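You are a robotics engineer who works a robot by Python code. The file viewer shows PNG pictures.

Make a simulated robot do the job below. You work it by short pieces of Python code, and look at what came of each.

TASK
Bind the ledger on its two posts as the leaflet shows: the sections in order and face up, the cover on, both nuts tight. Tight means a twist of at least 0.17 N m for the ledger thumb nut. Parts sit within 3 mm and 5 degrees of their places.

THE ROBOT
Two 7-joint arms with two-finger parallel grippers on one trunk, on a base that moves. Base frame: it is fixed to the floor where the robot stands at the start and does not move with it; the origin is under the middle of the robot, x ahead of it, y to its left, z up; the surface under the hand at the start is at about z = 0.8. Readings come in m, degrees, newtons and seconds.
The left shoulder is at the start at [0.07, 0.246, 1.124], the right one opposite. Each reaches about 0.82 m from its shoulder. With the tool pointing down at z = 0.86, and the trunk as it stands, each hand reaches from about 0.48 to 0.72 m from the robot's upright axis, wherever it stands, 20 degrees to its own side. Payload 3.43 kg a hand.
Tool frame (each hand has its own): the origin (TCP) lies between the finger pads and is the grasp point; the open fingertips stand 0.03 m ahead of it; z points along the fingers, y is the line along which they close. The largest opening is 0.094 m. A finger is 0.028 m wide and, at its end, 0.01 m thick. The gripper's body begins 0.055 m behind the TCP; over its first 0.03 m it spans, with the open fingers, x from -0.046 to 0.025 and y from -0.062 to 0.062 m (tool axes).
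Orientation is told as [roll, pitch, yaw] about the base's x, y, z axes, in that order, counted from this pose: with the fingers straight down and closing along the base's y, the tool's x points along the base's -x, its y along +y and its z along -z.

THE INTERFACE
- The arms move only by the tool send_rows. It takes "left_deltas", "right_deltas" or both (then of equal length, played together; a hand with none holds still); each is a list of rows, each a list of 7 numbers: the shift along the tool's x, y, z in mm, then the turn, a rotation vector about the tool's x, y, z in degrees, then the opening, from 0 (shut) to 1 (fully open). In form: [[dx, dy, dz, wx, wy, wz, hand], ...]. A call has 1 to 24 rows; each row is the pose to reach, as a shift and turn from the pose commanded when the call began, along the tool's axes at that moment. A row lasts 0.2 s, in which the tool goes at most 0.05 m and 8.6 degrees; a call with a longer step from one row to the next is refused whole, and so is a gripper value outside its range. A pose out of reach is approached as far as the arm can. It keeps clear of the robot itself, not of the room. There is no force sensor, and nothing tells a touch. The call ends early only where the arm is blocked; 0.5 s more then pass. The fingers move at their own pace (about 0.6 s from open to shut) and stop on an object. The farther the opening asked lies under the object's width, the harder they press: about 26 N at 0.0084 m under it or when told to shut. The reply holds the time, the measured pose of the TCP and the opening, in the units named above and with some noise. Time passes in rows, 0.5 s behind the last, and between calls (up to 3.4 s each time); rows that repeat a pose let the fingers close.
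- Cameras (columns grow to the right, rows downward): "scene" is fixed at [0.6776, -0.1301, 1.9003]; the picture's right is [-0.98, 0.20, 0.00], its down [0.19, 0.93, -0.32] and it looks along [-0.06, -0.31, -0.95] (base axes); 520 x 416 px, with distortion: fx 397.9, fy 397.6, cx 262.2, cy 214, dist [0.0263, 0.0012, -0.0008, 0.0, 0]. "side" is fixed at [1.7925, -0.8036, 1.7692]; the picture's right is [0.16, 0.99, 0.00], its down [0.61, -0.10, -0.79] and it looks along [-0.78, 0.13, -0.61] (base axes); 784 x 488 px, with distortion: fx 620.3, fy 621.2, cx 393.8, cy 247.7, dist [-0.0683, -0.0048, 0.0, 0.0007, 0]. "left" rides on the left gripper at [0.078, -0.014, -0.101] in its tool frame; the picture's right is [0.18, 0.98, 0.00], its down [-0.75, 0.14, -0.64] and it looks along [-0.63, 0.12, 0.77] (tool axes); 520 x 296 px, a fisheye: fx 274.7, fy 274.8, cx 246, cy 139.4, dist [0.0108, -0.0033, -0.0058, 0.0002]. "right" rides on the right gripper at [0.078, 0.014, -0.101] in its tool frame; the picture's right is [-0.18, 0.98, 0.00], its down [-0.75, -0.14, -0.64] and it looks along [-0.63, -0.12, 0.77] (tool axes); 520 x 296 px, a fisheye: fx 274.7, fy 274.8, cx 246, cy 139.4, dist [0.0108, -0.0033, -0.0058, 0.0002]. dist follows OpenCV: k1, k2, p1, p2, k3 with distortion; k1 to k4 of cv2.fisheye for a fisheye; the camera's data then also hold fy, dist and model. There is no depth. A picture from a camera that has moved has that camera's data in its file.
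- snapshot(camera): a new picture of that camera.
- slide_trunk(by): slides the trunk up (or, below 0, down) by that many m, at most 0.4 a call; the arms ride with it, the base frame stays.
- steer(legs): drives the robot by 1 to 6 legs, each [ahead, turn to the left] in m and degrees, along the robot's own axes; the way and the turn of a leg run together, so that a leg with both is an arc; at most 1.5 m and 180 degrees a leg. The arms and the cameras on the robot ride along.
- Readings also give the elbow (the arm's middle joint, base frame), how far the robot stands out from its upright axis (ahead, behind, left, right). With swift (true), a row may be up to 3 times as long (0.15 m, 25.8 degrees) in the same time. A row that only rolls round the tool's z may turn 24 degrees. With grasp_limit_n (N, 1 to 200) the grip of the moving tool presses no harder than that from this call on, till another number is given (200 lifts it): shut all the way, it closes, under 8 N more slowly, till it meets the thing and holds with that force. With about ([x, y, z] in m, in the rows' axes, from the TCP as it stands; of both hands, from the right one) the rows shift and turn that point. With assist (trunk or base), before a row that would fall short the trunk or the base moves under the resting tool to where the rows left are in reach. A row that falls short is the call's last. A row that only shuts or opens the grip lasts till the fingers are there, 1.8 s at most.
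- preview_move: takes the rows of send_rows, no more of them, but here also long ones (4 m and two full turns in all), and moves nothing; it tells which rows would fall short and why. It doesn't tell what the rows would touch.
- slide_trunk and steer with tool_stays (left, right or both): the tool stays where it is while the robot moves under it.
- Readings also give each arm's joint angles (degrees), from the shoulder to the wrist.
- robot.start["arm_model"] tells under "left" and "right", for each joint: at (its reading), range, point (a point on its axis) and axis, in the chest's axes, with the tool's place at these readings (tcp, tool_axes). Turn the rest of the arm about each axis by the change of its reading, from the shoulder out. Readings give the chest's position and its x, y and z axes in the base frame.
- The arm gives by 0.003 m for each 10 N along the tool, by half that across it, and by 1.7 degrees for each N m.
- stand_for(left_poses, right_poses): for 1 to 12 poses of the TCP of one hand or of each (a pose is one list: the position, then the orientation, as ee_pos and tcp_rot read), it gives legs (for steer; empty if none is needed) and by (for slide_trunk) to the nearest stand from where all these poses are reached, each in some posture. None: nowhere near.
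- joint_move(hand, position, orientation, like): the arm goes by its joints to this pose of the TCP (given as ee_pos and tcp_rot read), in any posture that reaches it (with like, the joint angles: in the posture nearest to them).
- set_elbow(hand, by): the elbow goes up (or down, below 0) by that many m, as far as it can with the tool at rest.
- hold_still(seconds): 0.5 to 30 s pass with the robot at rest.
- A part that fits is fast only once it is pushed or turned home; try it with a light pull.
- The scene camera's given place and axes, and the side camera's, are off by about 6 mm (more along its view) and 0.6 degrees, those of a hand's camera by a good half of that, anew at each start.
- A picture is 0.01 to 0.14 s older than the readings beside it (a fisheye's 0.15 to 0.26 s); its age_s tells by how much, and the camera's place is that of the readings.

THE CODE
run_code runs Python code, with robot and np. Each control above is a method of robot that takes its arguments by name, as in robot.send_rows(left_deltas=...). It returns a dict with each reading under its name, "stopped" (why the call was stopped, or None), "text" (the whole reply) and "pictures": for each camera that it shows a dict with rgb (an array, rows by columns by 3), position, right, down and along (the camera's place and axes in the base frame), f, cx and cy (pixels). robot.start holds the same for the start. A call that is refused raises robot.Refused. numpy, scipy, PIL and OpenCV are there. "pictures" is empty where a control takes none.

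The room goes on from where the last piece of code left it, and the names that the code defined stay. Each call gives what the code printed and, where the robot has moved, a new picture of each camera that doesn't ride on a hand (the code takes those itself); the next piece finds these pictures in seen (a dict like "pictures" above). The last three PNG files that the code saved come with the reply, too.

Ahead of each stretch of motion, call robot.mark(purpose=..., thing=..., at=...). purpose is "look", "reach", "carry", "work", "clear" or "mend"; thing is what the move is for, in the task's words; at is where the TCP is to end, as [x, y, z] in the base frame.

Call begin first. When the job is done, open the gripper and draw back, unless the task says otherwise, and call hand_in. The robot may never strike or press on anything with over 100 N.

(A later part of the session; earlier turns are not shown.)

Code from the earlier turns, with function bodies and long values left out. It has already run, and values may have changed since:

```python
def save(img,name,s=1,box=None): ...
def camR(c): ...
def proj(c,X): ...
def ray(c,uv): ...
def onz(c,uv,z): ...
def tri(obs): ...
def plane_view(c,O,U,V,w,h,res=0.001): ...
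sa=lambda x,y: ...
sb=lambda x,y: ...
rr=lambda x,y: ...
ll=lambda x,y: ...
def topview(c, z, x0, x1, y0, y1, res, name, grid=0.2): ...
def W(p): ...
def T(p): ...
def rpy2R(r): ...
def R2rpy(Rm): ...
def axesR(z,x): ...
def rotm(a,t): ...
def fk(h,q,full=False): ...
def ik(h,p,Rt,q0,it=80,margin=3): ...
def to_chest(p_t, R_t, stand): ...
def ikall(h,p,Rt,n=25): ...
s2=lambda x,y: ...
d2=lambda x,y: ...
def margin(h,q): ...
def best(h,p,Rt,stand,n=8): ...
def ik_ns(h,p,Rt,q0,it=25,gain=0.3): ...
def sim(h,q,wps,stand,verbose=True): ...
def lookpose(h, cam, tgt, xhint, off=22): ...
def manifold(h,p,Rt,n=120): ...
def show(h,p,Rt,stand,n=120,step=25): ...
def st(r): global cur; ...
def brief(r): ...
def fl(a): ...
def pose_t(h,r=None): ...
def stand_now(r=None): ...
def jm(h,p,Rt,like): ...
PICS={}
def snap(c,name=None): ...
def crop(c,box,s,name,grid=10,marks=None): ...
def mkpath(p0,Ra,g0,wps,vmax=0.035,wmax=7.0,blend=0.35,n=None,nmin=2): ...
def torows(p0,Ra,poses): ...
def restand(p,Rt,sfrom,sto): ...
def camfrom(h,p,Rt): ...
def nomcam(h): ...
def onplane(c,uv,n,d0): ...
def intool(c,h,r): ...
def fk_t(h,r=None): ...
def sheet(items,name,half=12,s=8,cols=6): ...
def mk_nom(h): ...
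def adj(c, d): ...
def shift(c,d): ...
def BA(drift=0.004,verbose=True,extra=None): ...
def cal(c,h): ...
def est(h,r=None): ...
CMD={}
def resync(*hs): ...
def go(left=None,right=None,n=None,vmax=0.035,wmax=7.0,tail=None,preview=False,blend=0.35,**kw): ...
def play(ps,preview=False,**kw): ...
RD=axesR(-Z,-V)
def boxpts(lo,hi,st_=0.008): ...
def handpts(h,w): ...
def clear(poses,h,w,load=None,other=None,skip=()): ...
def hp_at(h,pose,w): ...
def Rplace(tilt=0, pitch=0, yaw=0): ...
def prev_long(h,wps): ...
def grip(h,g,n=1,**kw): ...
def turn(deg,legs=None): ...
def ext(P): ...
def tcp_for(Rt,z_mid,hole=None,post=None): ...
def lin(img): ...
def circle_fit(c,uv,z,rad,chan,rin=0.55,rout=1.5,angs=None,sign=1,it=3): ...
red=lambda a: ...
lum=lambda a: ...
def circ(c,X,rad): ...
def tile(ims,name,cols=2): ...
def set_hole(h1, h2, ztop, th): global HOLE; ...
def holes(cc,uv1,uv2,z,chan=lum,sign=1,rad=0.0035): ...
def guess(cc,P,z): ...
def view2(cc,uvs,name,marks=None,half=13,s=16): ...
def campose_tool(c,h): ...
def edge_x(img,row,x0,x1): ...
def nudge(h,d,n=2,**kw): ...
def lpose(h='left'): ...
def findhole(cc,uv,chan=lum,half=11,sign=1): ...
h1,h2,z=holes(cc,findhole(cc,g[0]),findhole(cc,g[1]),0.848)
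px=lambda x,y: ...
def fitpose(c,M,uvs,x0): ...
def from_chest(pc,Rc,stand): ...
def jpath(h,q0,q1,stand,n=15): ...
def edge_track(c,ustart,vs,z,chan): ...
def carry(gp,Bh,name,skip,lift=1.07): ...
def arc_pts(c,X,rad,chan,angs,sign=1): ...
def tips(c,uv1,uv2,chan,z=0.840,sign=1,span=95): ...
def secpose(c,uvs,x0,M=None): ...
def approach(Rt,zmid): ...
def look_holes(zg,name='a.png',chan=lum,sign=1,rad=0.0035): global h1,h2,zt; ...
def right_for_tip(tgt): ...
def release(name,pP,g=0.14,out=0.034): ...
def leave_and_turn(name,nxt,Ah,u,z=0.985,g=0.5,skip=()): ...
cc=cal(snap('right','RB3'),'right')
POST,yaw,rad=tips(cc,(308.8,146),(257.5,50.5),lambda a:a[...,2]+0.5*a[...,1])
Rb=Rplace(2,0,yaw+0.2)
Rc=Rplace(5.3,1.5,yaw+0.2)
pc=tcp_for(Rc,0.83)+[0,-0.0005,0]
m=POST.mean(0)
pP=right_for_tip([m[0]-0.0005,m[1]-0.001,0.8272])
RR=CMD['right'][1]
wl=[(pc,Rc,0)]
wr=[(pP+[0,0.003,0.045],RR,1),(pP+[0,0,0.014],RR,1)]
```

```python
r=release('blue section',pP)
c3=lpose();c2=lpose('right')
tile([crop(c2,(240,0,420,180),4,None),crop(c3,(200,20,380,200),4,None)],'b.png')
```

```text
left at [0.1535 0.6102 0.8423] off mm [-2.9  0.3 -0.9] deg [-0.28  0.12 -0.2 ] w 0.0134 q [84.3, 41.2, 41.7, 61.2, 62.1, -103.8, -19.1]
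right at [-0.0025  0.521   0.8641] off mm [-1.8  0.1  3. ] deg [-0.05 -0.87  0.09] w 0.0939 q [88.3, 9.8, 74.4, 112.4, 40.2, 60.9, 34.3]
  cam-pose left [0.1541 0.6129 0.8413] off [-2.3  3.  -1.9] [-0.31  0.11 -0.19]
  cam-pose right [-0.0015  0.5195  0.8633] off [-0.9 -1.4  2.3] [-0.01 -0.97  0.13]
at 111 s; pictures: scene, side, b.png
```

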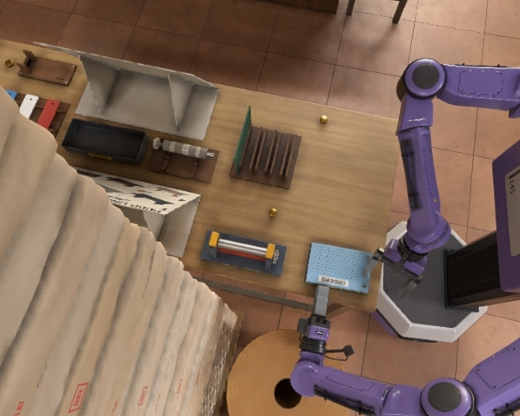

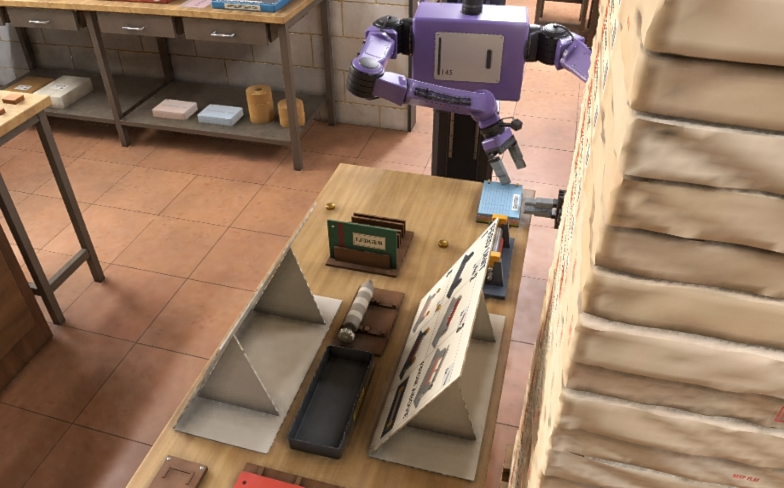

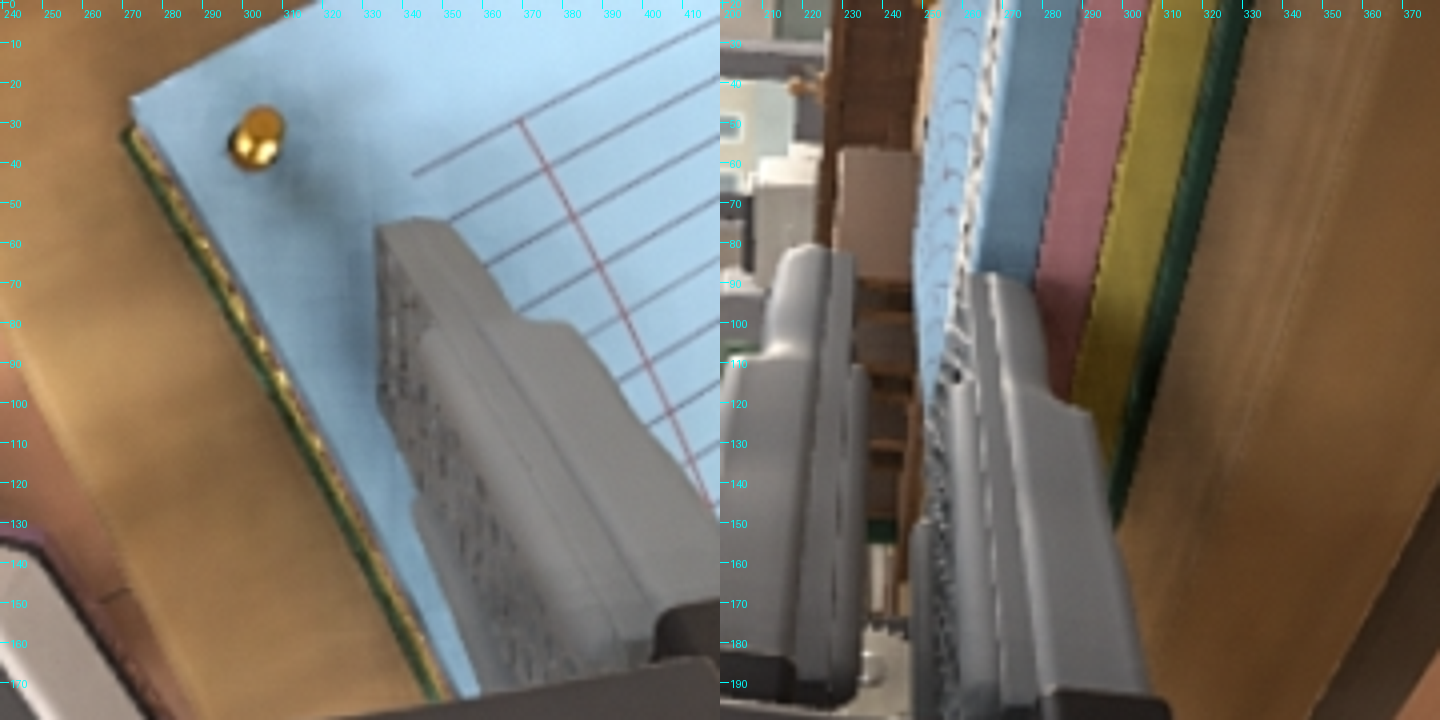

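```python
if leave_and_turn('blue section','cover',-50,0.461,z=0.99,skip=('yellow','pink','blue')):
    c=lpose('left');PICS['Lpre4']=c;cl=cal(c,'left')
    tile([crop(c,(170,0,330,150),6,None,10,proj(cl,[W([0.461,v,0.919]) for v in(0.22,0.26,0.3086)])),crop(PICS['Rafter'],(200,0,500,200),4,None)],'a.png',1)
```

```text
10 rows: every row is in reach
left at [0.123  0.6548 1.0207] off mm [-2.  -0.2  0.7] deg [ 0.03 -0.22 -0.13] w 0.0422 q [153.2, 32.2, 4.8, 97.9, 20.6, -74.0, 5.2]
right at [0.0245 0.5074 0.9215] off mm [-1.9 -0.6 -0.2] deg [-0.04  0.06 -0.01] w 0.0939 q [93.9, 15.0, 79.8, 113.7, 51.9, 62.6, 25.6]
stopped: None t 116.7
  left T [0.1808 0.1124 1.0206] rot [-32.0, -0.3, -83.0] w 0.0422 q [153.1, 32.2, 4.8, 97.8, 20.7, -74.1, 5.2]
  right T [0.0038 0.1168 0.9205] rot [-1.1, 32.7, 168.0] w 0.0939 q [93.8, 15.2, 79.7, 113.7, 51.8, 62.5, 25.6]
  base T [-0.3366  0.3338] -51.3 chest [-0.3363  0.3325  1.1243] -51.3
{'cover': (0.042, 20), 'rack': (0.1, 21), 'leaf1': (0.087, 22), 'leaf2': (0.075, 22), 'hand': (0.091, 0)}
21 rows: every row is in reach
left at [0.4615 0.2572 0.9898] off mm [ 0.5 -0.8 -0.2] deg [ 0.11 -0.11 -0.02] w 0.0468 q [123.4, 21.0, -34.0, 50.2, 43.7, -87.0, 125.5]
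  cam-pose left [0.4615 0.2584 0.991 ] off [0.5 0.4 1. ] [ 0.06 -0.06 -0.05]
at 122 s; pictures: scene, side, a.png
```

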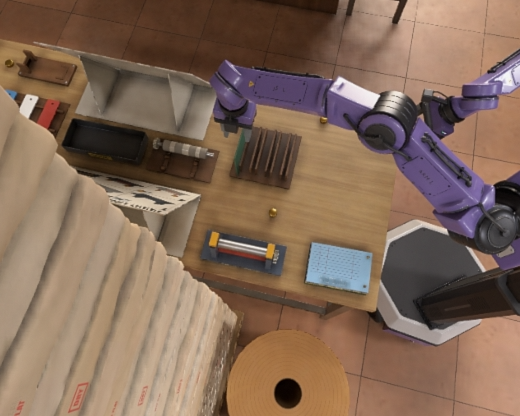

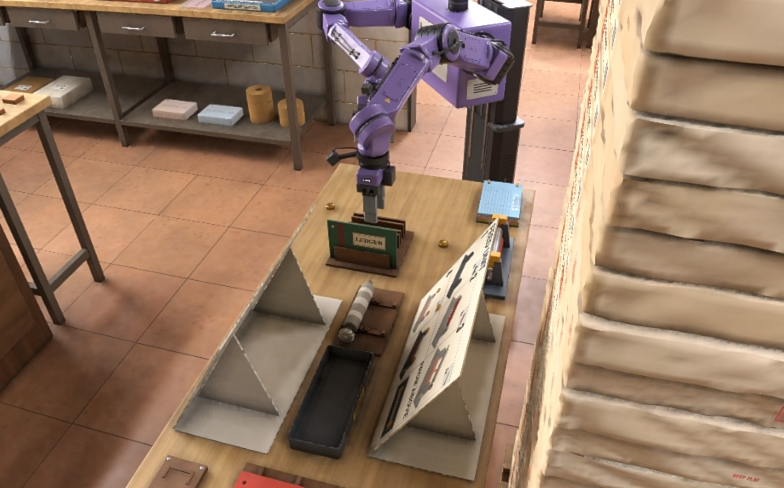

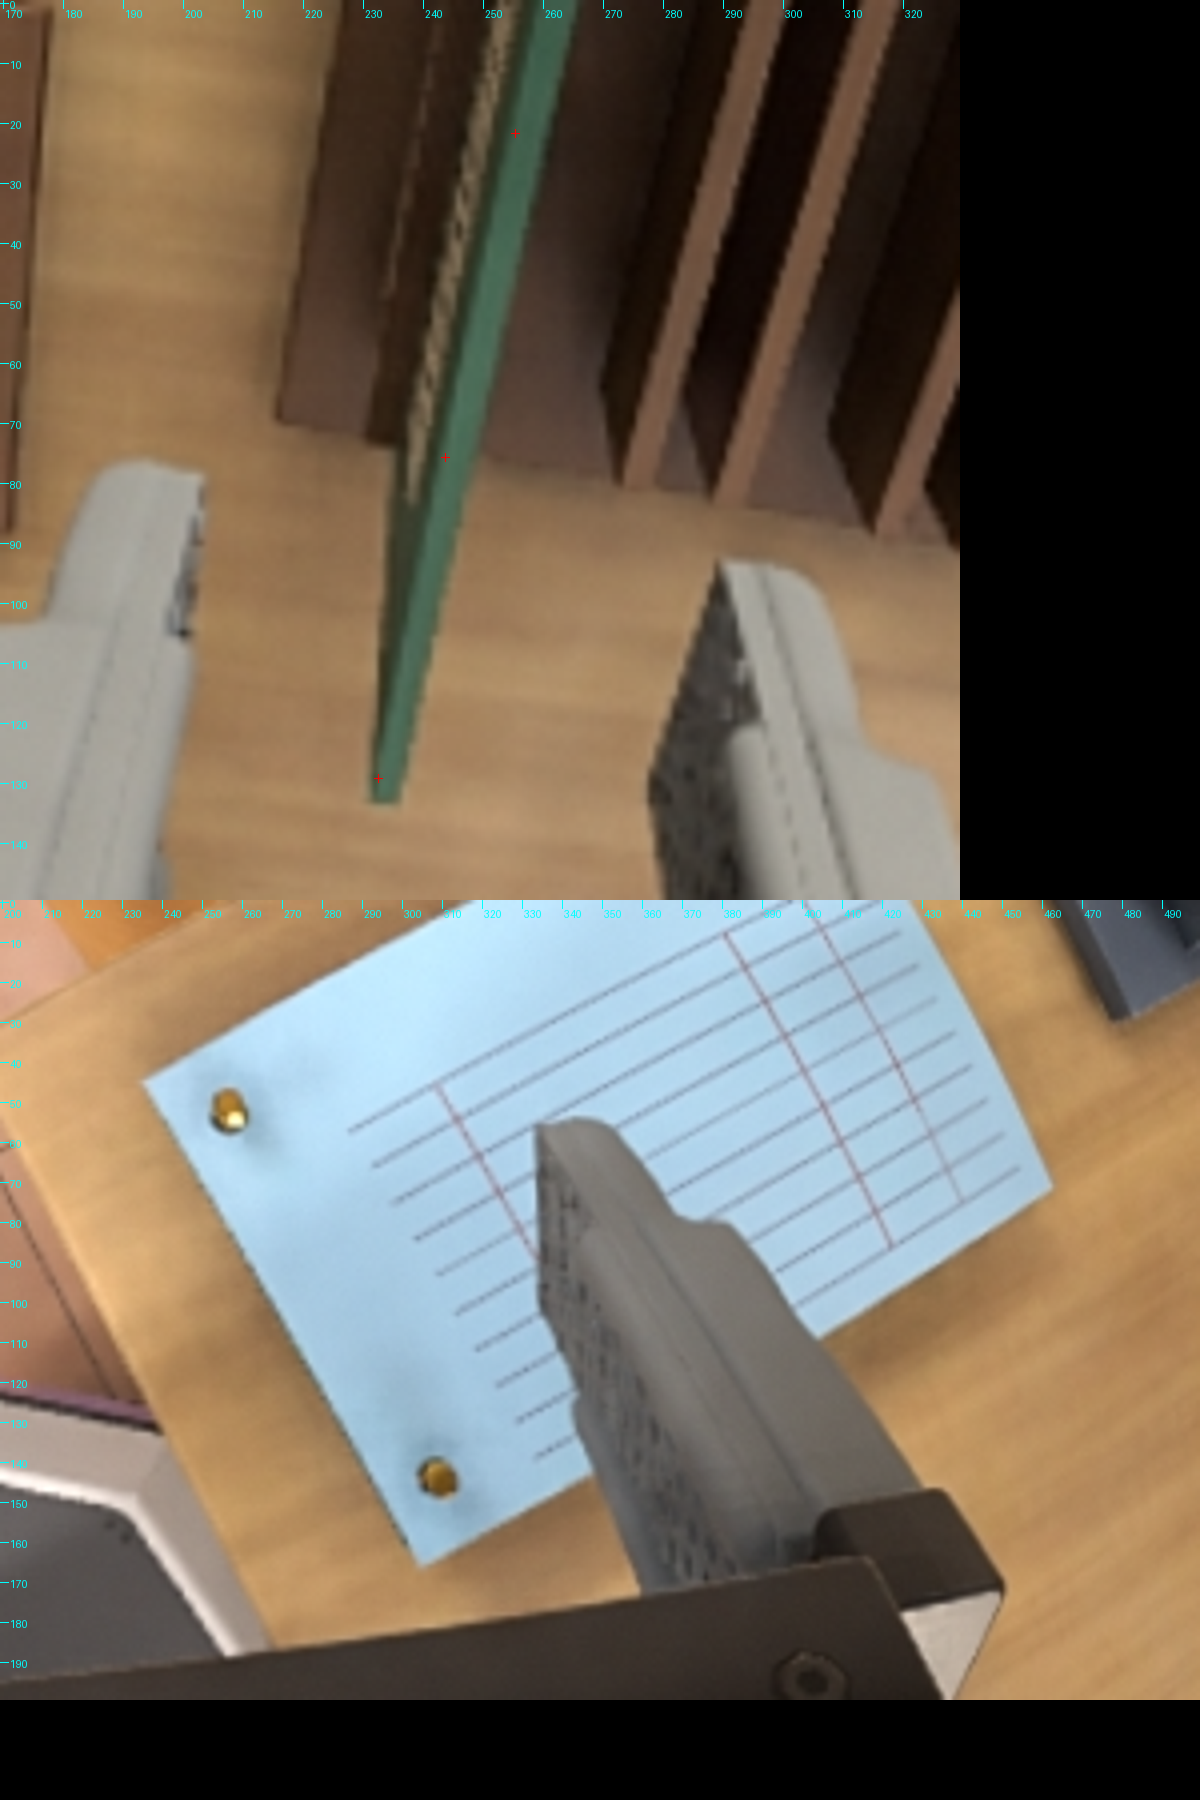

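```python
for uv in[(261.5,0),(246,70),(233.5,133)]: print(T(onz(cl,uv,0.922)))
tile([crop(snap('side'),(465,165,565,240),8,None),crop(snap('scene'),(290,230,390,305),8,None)],'b.png',2)
```

```text
[0.4606 0.2045 0.922 ]
[0.4606 0.2539 0.922 ]
[0.4599 0.3099 0.922 ]
at 122 s; pictures: b.png
```

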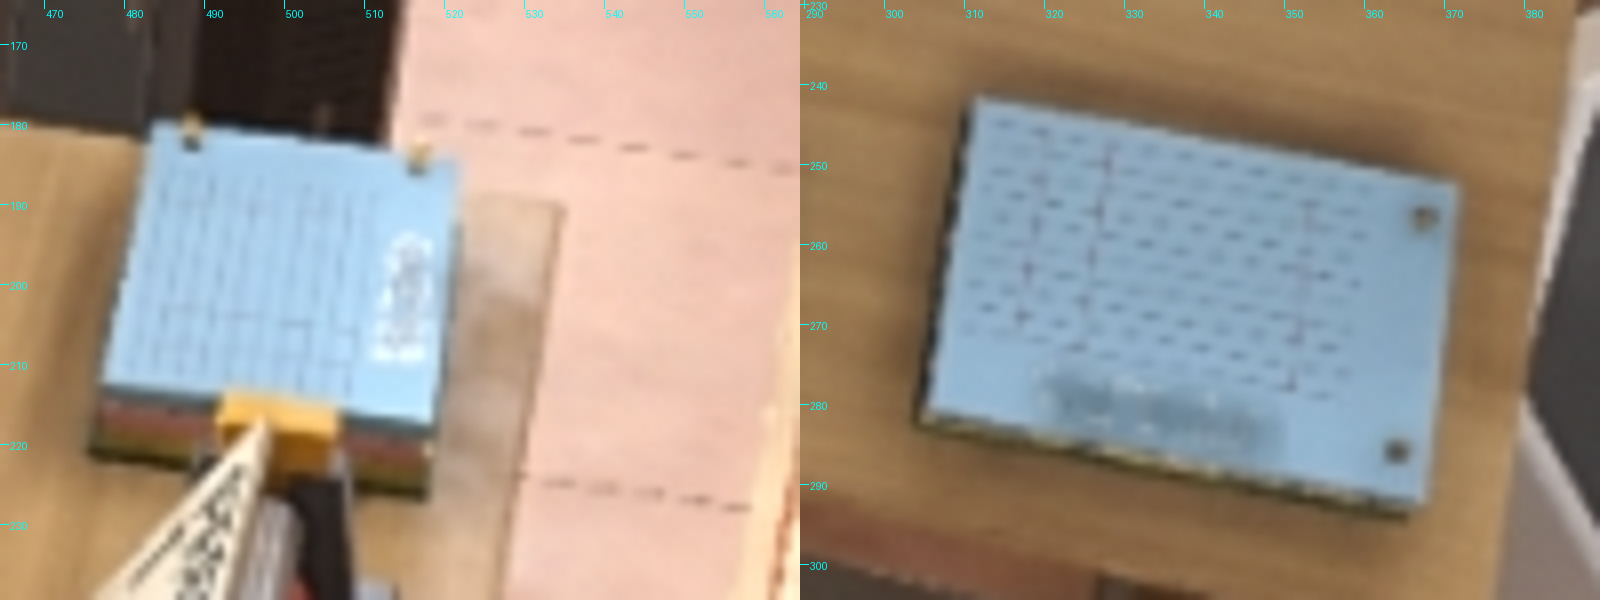

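```python
gp=np.array([0.46,0.2615,0.934])
r=go(left=[(gp+[0,0,0.032],RD,0.28),(gp,RD,0.22)],vmax=0.022)
c=lpose('left')
r=grip('left',0);c1=snap('left','Lh4a')
if 0.001<r['left_gripper_width']<0.007:
    ok=carry(gp,7.3,'cover',('yellow','pink','blue','cover'),1.03);print(ok)
    c2=snap('right','RB4');c3=snap('left','Lh4b');save(np.vstack([c1['rgb'],c3['rgb'],c2['rgb']]),'a.png',1.6)
```

```text
left at [0.4604 0.2608 0.9331] off mm [ 0.4 -0.7 -0.9] deg [0.14 0.01 0.01] w 0.021 q [118.7, 21.7, -32.6, 52.6, 42.9, -79.1, 121.2]
  cam-pose left [0.4609 0.2625 0.9327] off [ 0.9  1.  -1.3] [ 0.11 -0.02  0.  ]
left at [0.4607 0.2608 0.9332] off mm [ 0.7 -0.7 -0.8] deg [ 0.2   0.08 -0.02] w 0.0032 q [118.6, 21.7, -32.6, 52.4, 42.9, -79.3, 121.3]
24 {'table': (0.107, 0), 'rack': (0.046, 0), 'leaf2': (0.11, 0), 'hand': (0.054, 18)}
24 rows: every row is in reach
left at [0.1741 0.1153 1.0493] off mm [-0.3 -0.4 -0.7] deg [0.09 0.02 0.06] w 0.0032 q [157.0, 31.1, 4.6, 98.0, 22.8, -78.3, 8.4]
stopped: None t 133.1
  left T [0.1088 0.6633 1.0482] rot [-32.0, 0.1, -23.6] w 0.0032 q [157.1, 31.2, 4.5, 98.2, 22.8, -78.2, 8.4]
  right T [0.0204 0.5181 0.9197] rot [-1.1, 32.7, -132.3] w 0.0939 q [93.9, 15.1, 79.8, 113.7, 51.9, 62.5, 25.5]
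  base T [-0.3329  0.3312] 8.400000000000002 chest [-0.3365  0.3339  1.125 ] 8.43
True
at 133 s; pictures: scene, side, a.png
```

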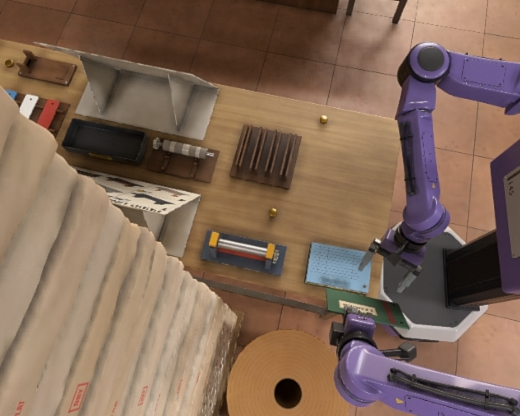

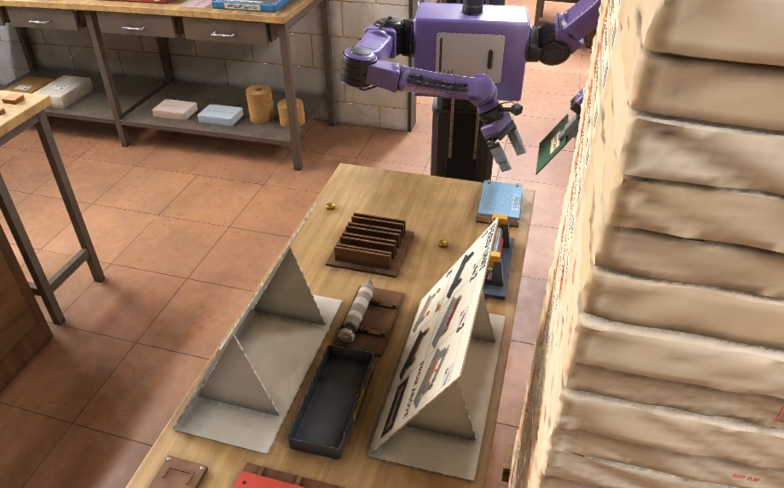

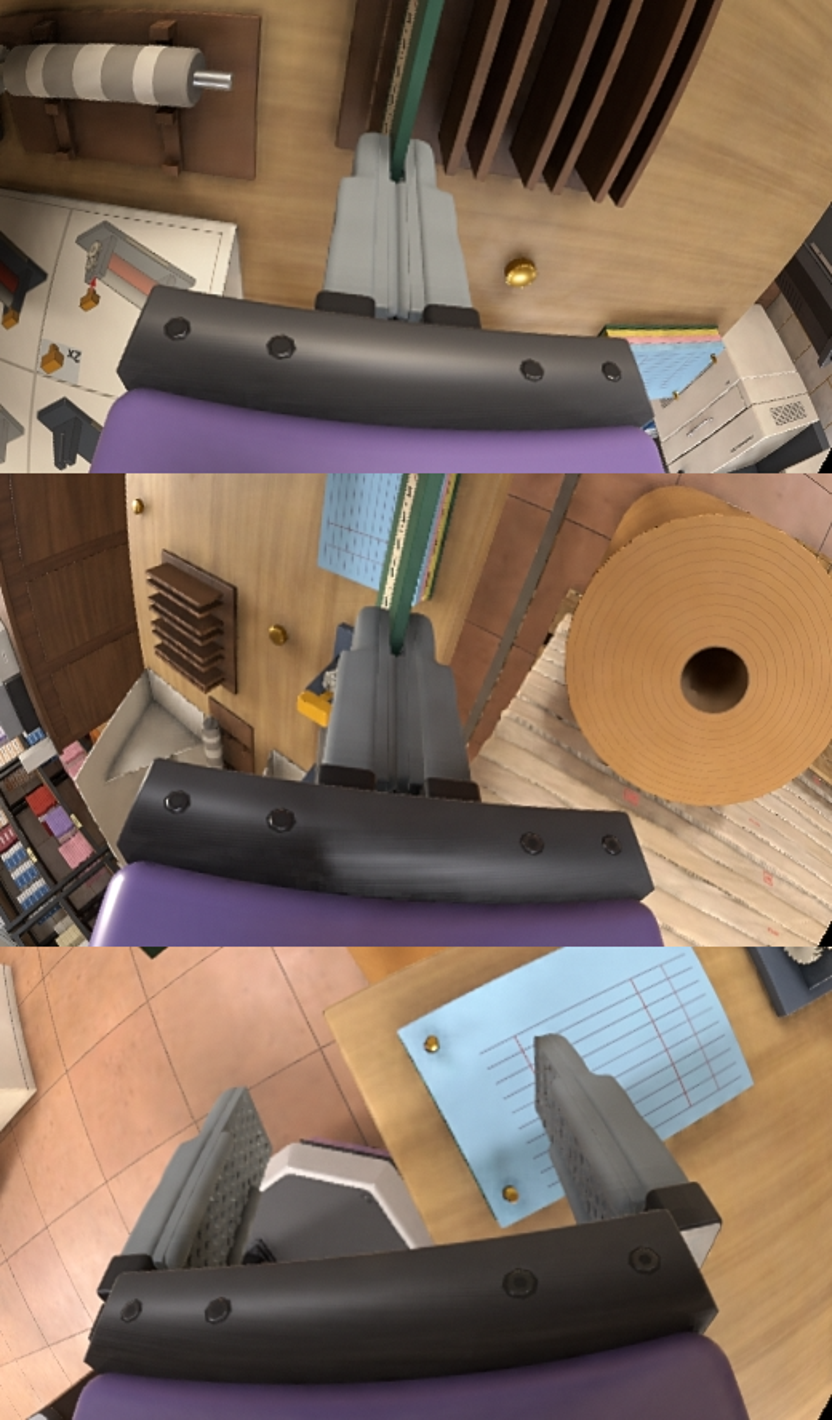

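```python
cc=cal(snap('right','RB4'),'right')
POST,yaw,rad=tips(cc,(319,155),(268.5,60),lambda a:a[...,2],span=72)
P2,yaw2,rad2=tips(cc,(319,155),(268.5,60),lambda a:a[...,2]-a[...,0],span=88)
print(POST,P2)
view2(cc,guess(cc,POST,0.84),'c.png',np.vstack([circ(cc,p,rad) for p in POST]))
crop(cc,(230,20,480,190),5,'b.png')
```

```text
tips [0.0511 0.4706 0.84  ] [0.048  0.5498 0.84  ] r 0.0029 fit 0.00009 spacing 0.0793 yaw 2.28 cam [0.041  0.521  1.0394]
tips [0.0513 0.4695 0.84  ] [0.048  0.5499 0.84  ] r 0.0024 fit 0.00012 spacing 0.0804 yaw 2.38 cam [0.041  0.521  1.0394]
[[0.0511 0.4702 0.84  ]
 [0.0479 0.5501 0.84  ]] [[0.0513 0.4697 0.84  ]
 [0.048  0.5497 0.84  ]]
at 133 s; pictures: c.png, b.png
```

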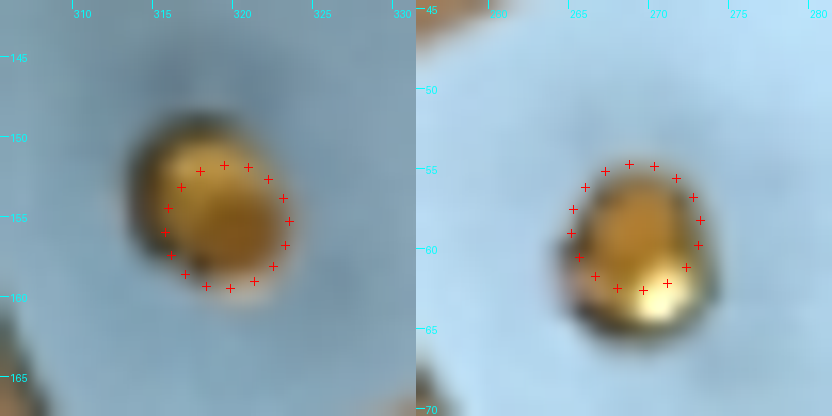

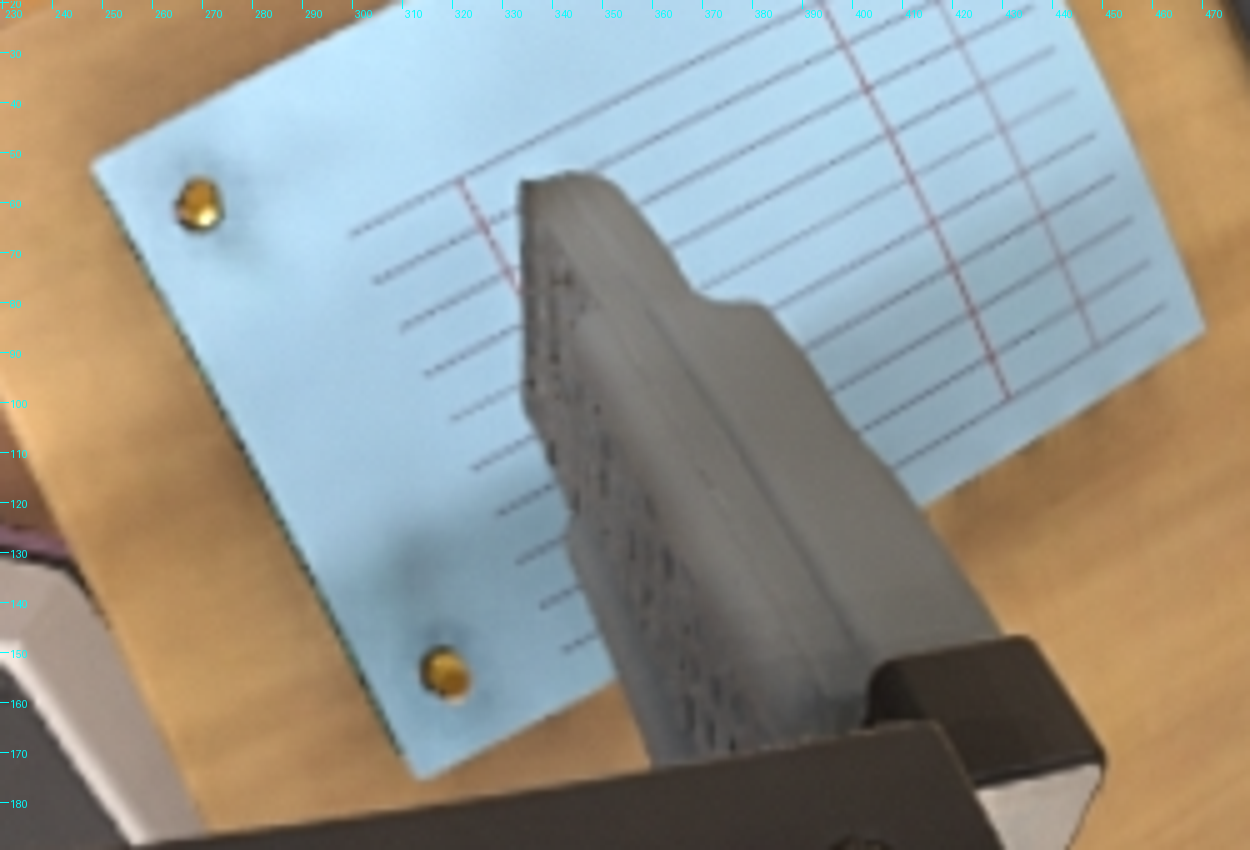

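```python
POST=(POST+P2)/2;yaw=2.33
HOLE=np.array([[0.1108,0,0.1085],[0.1108,0,0.0285]])
Rb=Rplace(5,0,yaw)
r=approach(Rb,0.8475)
lpose();c2=snap('right');cc['rgb']=c2['rgb'];g=guess(cc,POST,0.849)
view2(cc,g,'a.png',np.vstack([circ(cc,[p[0],p[1],0.839],0.0029) for p in POST]))
crop(cc,(230,20,480,190),5,'b.png')
```

```text
{'table': (0.036, 13), 'roller': (0.063, 13), 'roll': (0.084, 13), 'hand': (0.017, 10)}
15 rows: every row is in reach
left at [0.156  0.5825 0.8568] off mm [-1.1 -0.4 -0.3] deg [ 0.11 -0.12  0.19] w 0.0032 q [88.1, 37.9, 39.0, 66.1, 64.4, -98.5, -22.7]
  cam-pose left [0.1552 0.5843 0.8548] off [-1.9  1.5 -2.4] [ 0.11 -0.1   0.03]
at 136 s; pictures: scene, side, a.png, b.png
```

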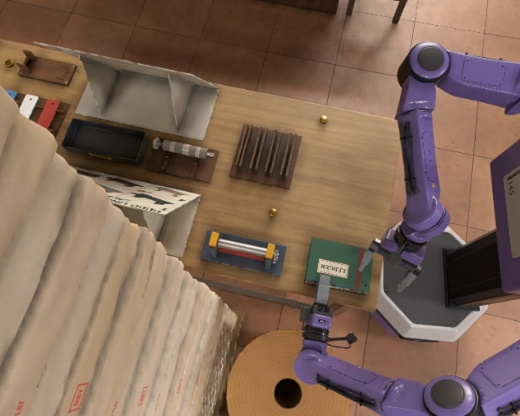

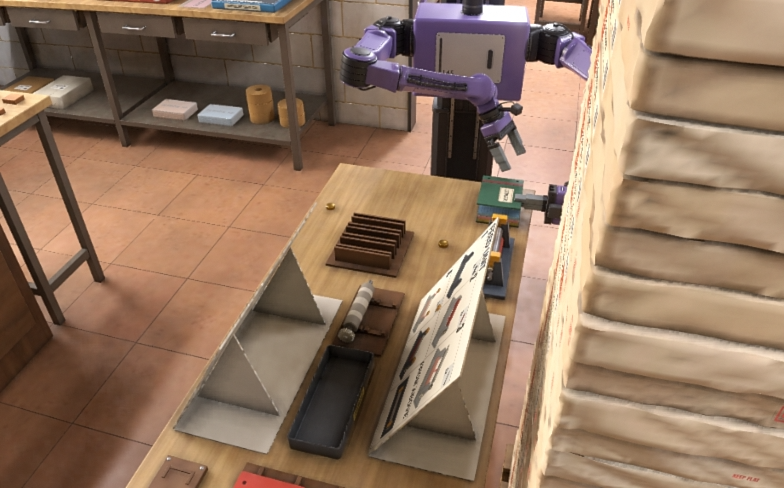

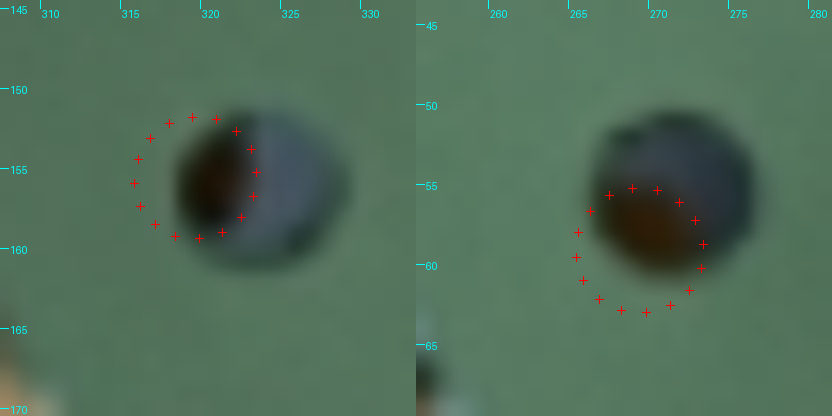

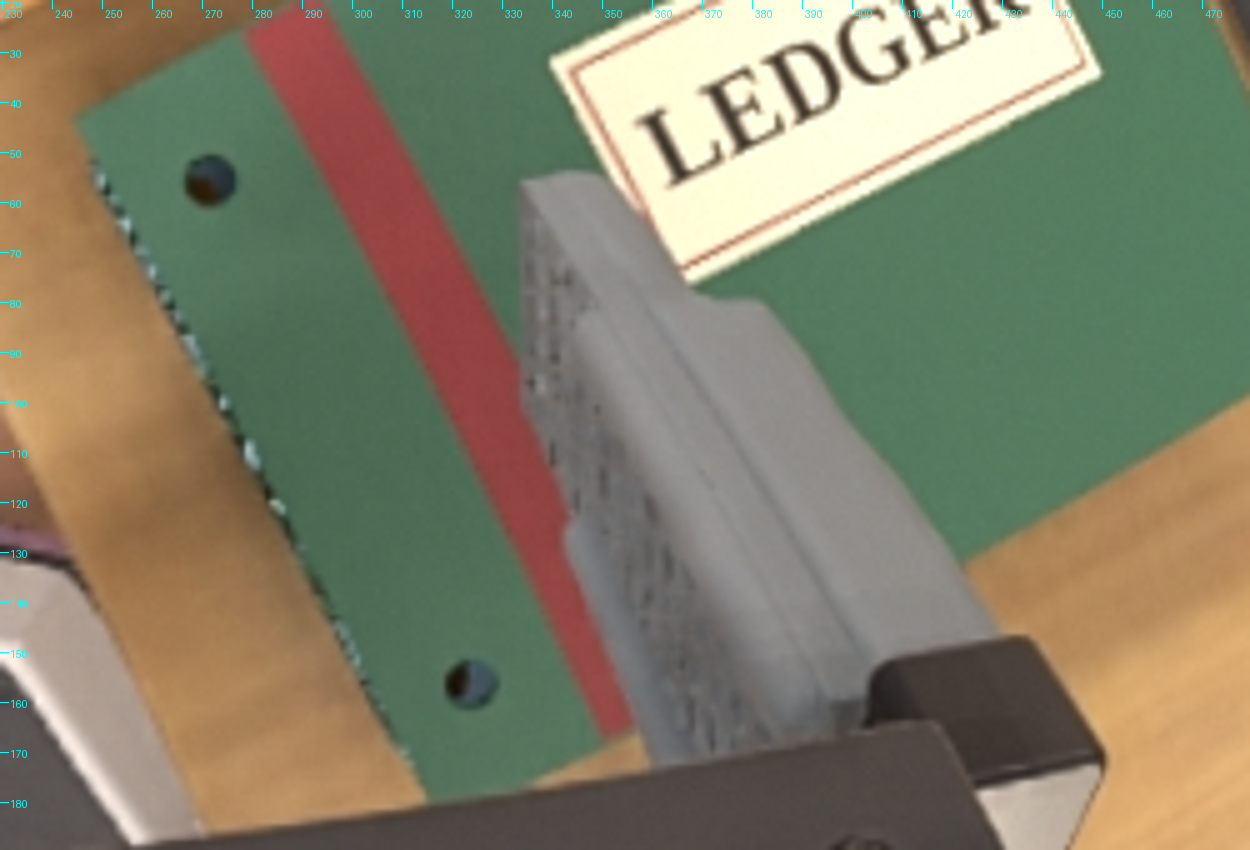

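```python
grn=lambda a:a[...,1]-0.25*a[...,0]-0.25*a[...,2]
look_holes(0.848,name='c.png',chan=grn)
d1=(h1[0]-POST[0])[:2];d2=(h2[0]-POST[1])[:2]
if np.abs(d1-d2).max()<0.001 and np.abs(d1).max()<0.004:
    set_hole(h1[0],h2[0],zt,0.004)
    dyaw=np.degrees((d2[0]-d1[0])/0.08);Rb=Rplace(5,0,yaw+dyaw);print(dyaw)
    r=play({'left':[(tcp_for(Rb,z_),Rb,0) for z_ in(0.847,0.8455,0.843,0.8405,0.8405)]})
    lpose();look_holes(0.842,chan=grn)
```

```text
holes [0.0532 0.4704 0.8478] [0.0501 0.5503 0.8478] r 0.00372 0.00364 fit 0.00015 9e-05 z 0.8478
  holes-posts mm [1.95 0.4 ] [2.11 0.41] yaw 2.22
HOLE [[0.1087 0.     0.1082]
 [0.1085 0.     0.0282]]
0.1142771264307897
left at [0.155  0.5826 0.8513] off mm [ 0.3 -0.   1.3] deg [ 0.13 -0.1  -0.07] w 0.0032 q [87.2, 37.6, 39.2, 65.4, 64.5, -99.0, -22.8]
  cam-pose left [0.155  0.585  0.8501] off [0.3 2.3 0.2] [ 0.09  0.03 -0.19]
holes [0.0511 0.4691 0.8431] [0.0482 0.549  0.8431] r 0.00362 0.00353 fit 0.00012 0.00012 z 0.8431
  holes-posts mm [-0.17 -0.89] [ 0.26 -0.88] yaw 2.02
at 138 s; pictures: scene, side, c.png, a.png
```

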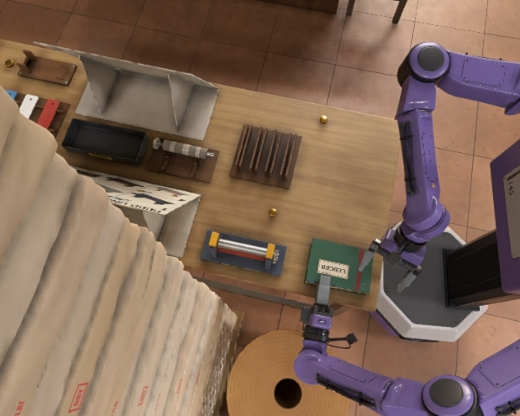

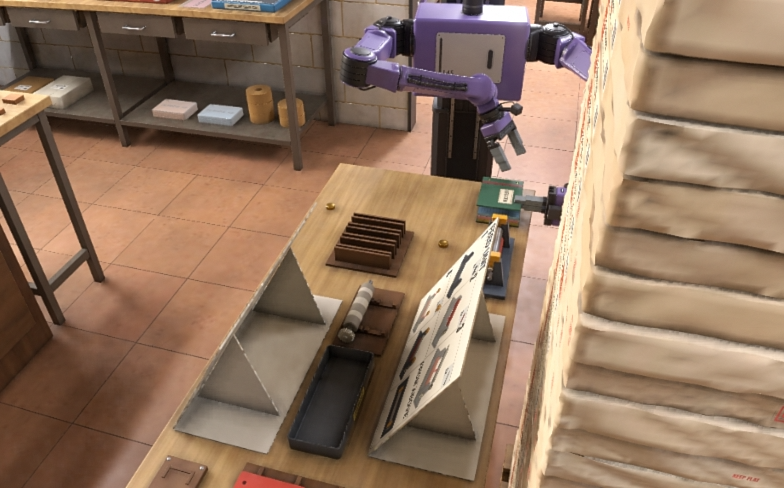

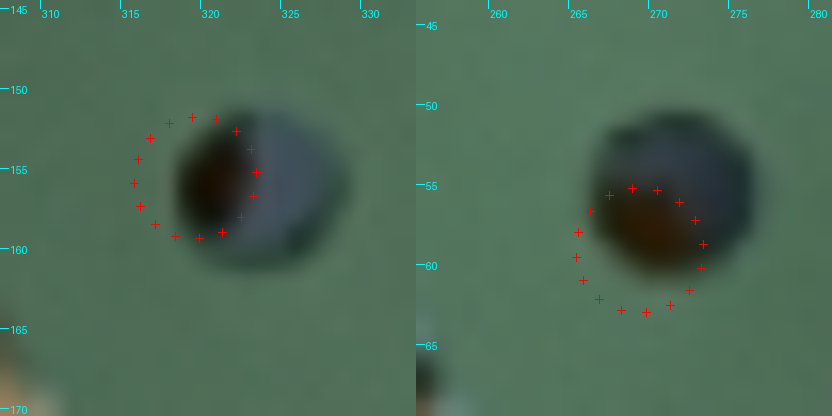

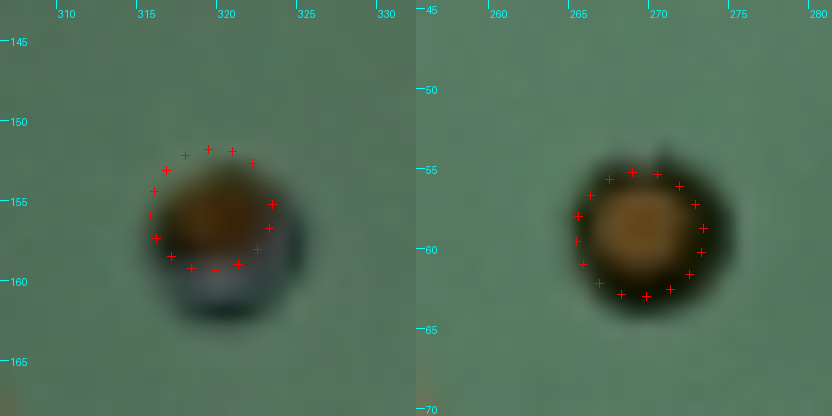

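```python
set_hole(h1[0],h2[0],zt,0.004)
Rb2=Rplace(6,0,yaw+dyaw+0.2)
r=play({'left':[(tcp_for(Rb,0.8405),Rb,0),(tcp_for(Rb,0.840),Rb,0),(tcp_for(Rb2,0.838),Rb2,0),(tcp_for(Rb2,0.837),Rb2,0),(tcp_for(Rb2,0.837),Rb2,0)]})
c3=lpose();c2=snap('right');cc['rgb']=c2['rgb']
view2(cc,guess(cc,POST,0.84),'a.png')
crop(c3,(200,20,380,200),4,'b.png')
```

```text
HOLE [[0.1087 0.     0.1091]
 [0.1081 0.     0.0291]]
left at [0.1534 0.5836 0.8491] off mm [-0.7 -0.3  0.7] deg [ 0.06 -0.14  0.17] w 0.0032 q [86.9, 37.9, 39.3, 65.5, 64.5, -98.7, -24.3]
  cam-pose left [0.1534 0.5848 0.8482] off [-0.7  1.  -0.1] [ 0.08 -0.07  0.15]
at 139 s; pictures: scene, side, a.png, b.png
```

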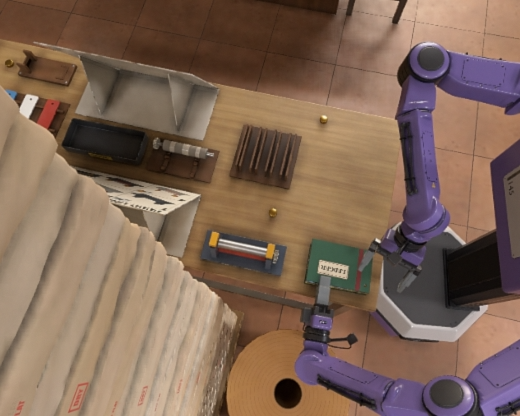

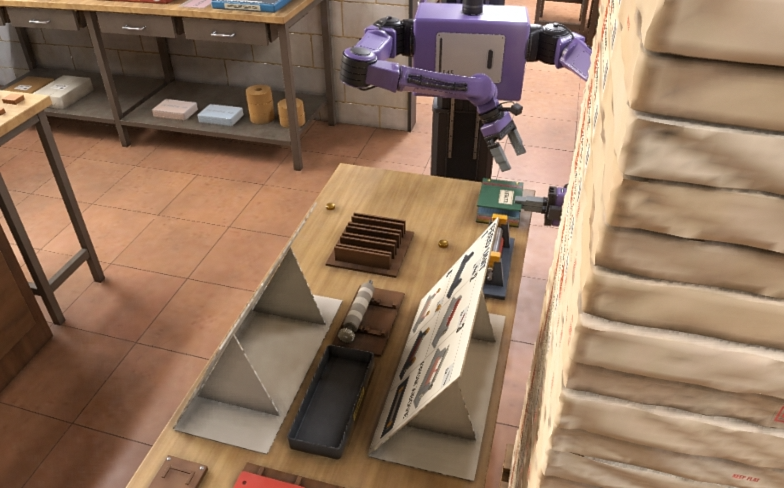

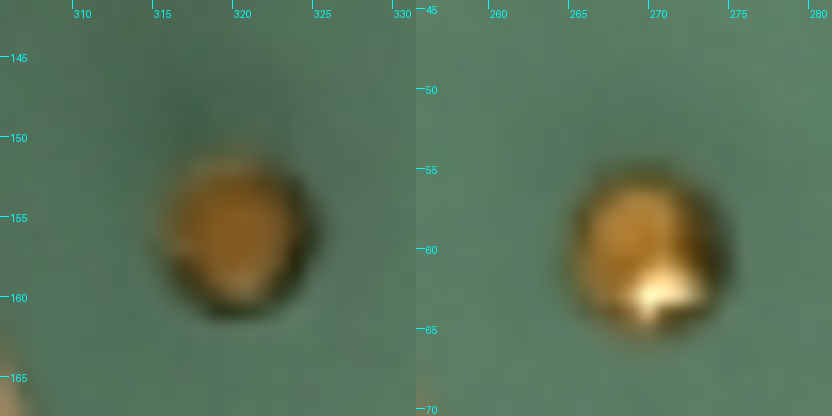

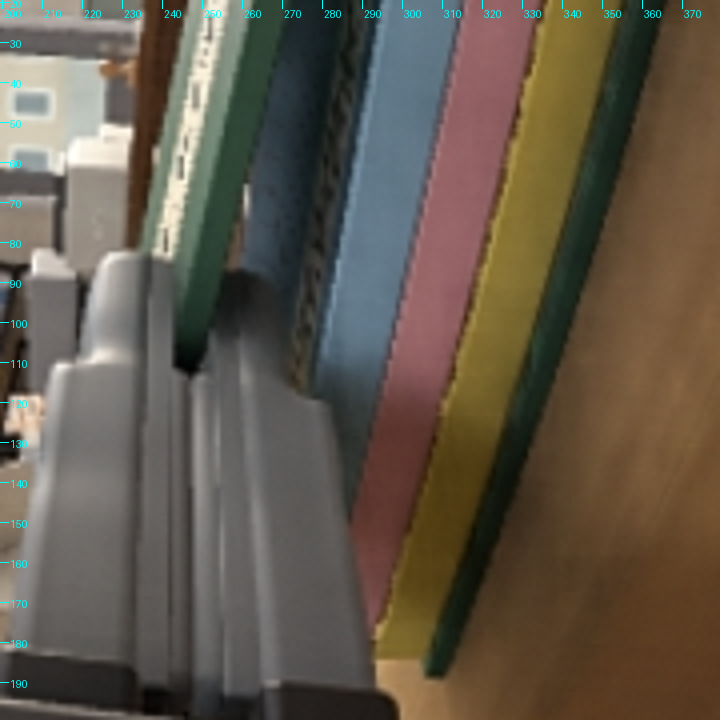

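```python
Rc=Rplace(6.9,0,yaw+dyaw+0.2);pc=tcp_for(Rc,0.8347);print(pc)
m=POST.mean(0)
pP=right_for_tip([m[0]-0.0005,m[1]-0.001,0.8325]);RR=CMD['right'][1]
wl=[(pc,Rc,0)];wr=[(pP+[0,0.002,0.04],RR,1),(pP+[0,0,0.008],RR,1)]
robot.mark(purpose='carry',thing='cover',at=fl(W(pc)))
if 'every row' in go(left=wl,right=wr,n=6,preview=True):
    r=go(left=wl,right=wr,n=6)
    c2a=lpose('right')
    if not r['stopped']:
        r=release('cover',pP,g=0.09)
        c3=lpose();c2=lpose('right')
        tile([crop(c2a,(240,0,420,180),4,None),crop(c2,(240,0,420,180),4,None),crop(c3,(200,20,380,200),4,None),crop(snap('side'),(465,160,555,250),8,None)],'b.png')
```

```text
[0.1539 0.5839 0.8477]
6 rows: every row is in reach
left at [0.1537 0.5838 0.8479] off mm [-0.2 -0.1  0.1] deg [-0.13  0.01  0.09] w 0.0032 q [86.4, 37.8, 39.6, 65.0, 64.6, -99.1, -24.8]
right at [-0.0034  0.521   0.8744] off mm [-0.8 -0.5 -0.6] deg [-0.04  0.02 -0.09] w 0.0939 q [89.6, 12.3, 75.2, 114.2, 42.9, 60.8, 32.9]
  cam-pose right [-0.0029  0.519   0.8754] off [-0.4 -2.5  0.4] [ 0.05  0.05 -0.03]
left at [0.1522 0.617  0.8492] off mm [-0.1 -0.9  1.5] deg [-0.06  0.03  0.08] w 0.0083 q [85.1, 39.7, 40.4, 60.7, 65.2, -105.1, -20.3]
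right at [-0.003   0.5213  0.8688] off mm [-0.4 -0.3  1.7] deg [-0.11 -0.39 -0.07] w 0.0938 q [89.1, 12.0, 74.6, 113.9, 41.7, 60.6, 33.4]
  cam-pose left [0.1512 0.6188 0.8475] off [-1.1  1.  -0.2] [-0.02 -0.04  0.02]
  cam-pose right [-0.0026  0.5193  0.8675] off [ 0.  -2.3  0.5] [-0.05 -0.32 -0.01]
at 143 s; pictures: scene, side, b.png
```

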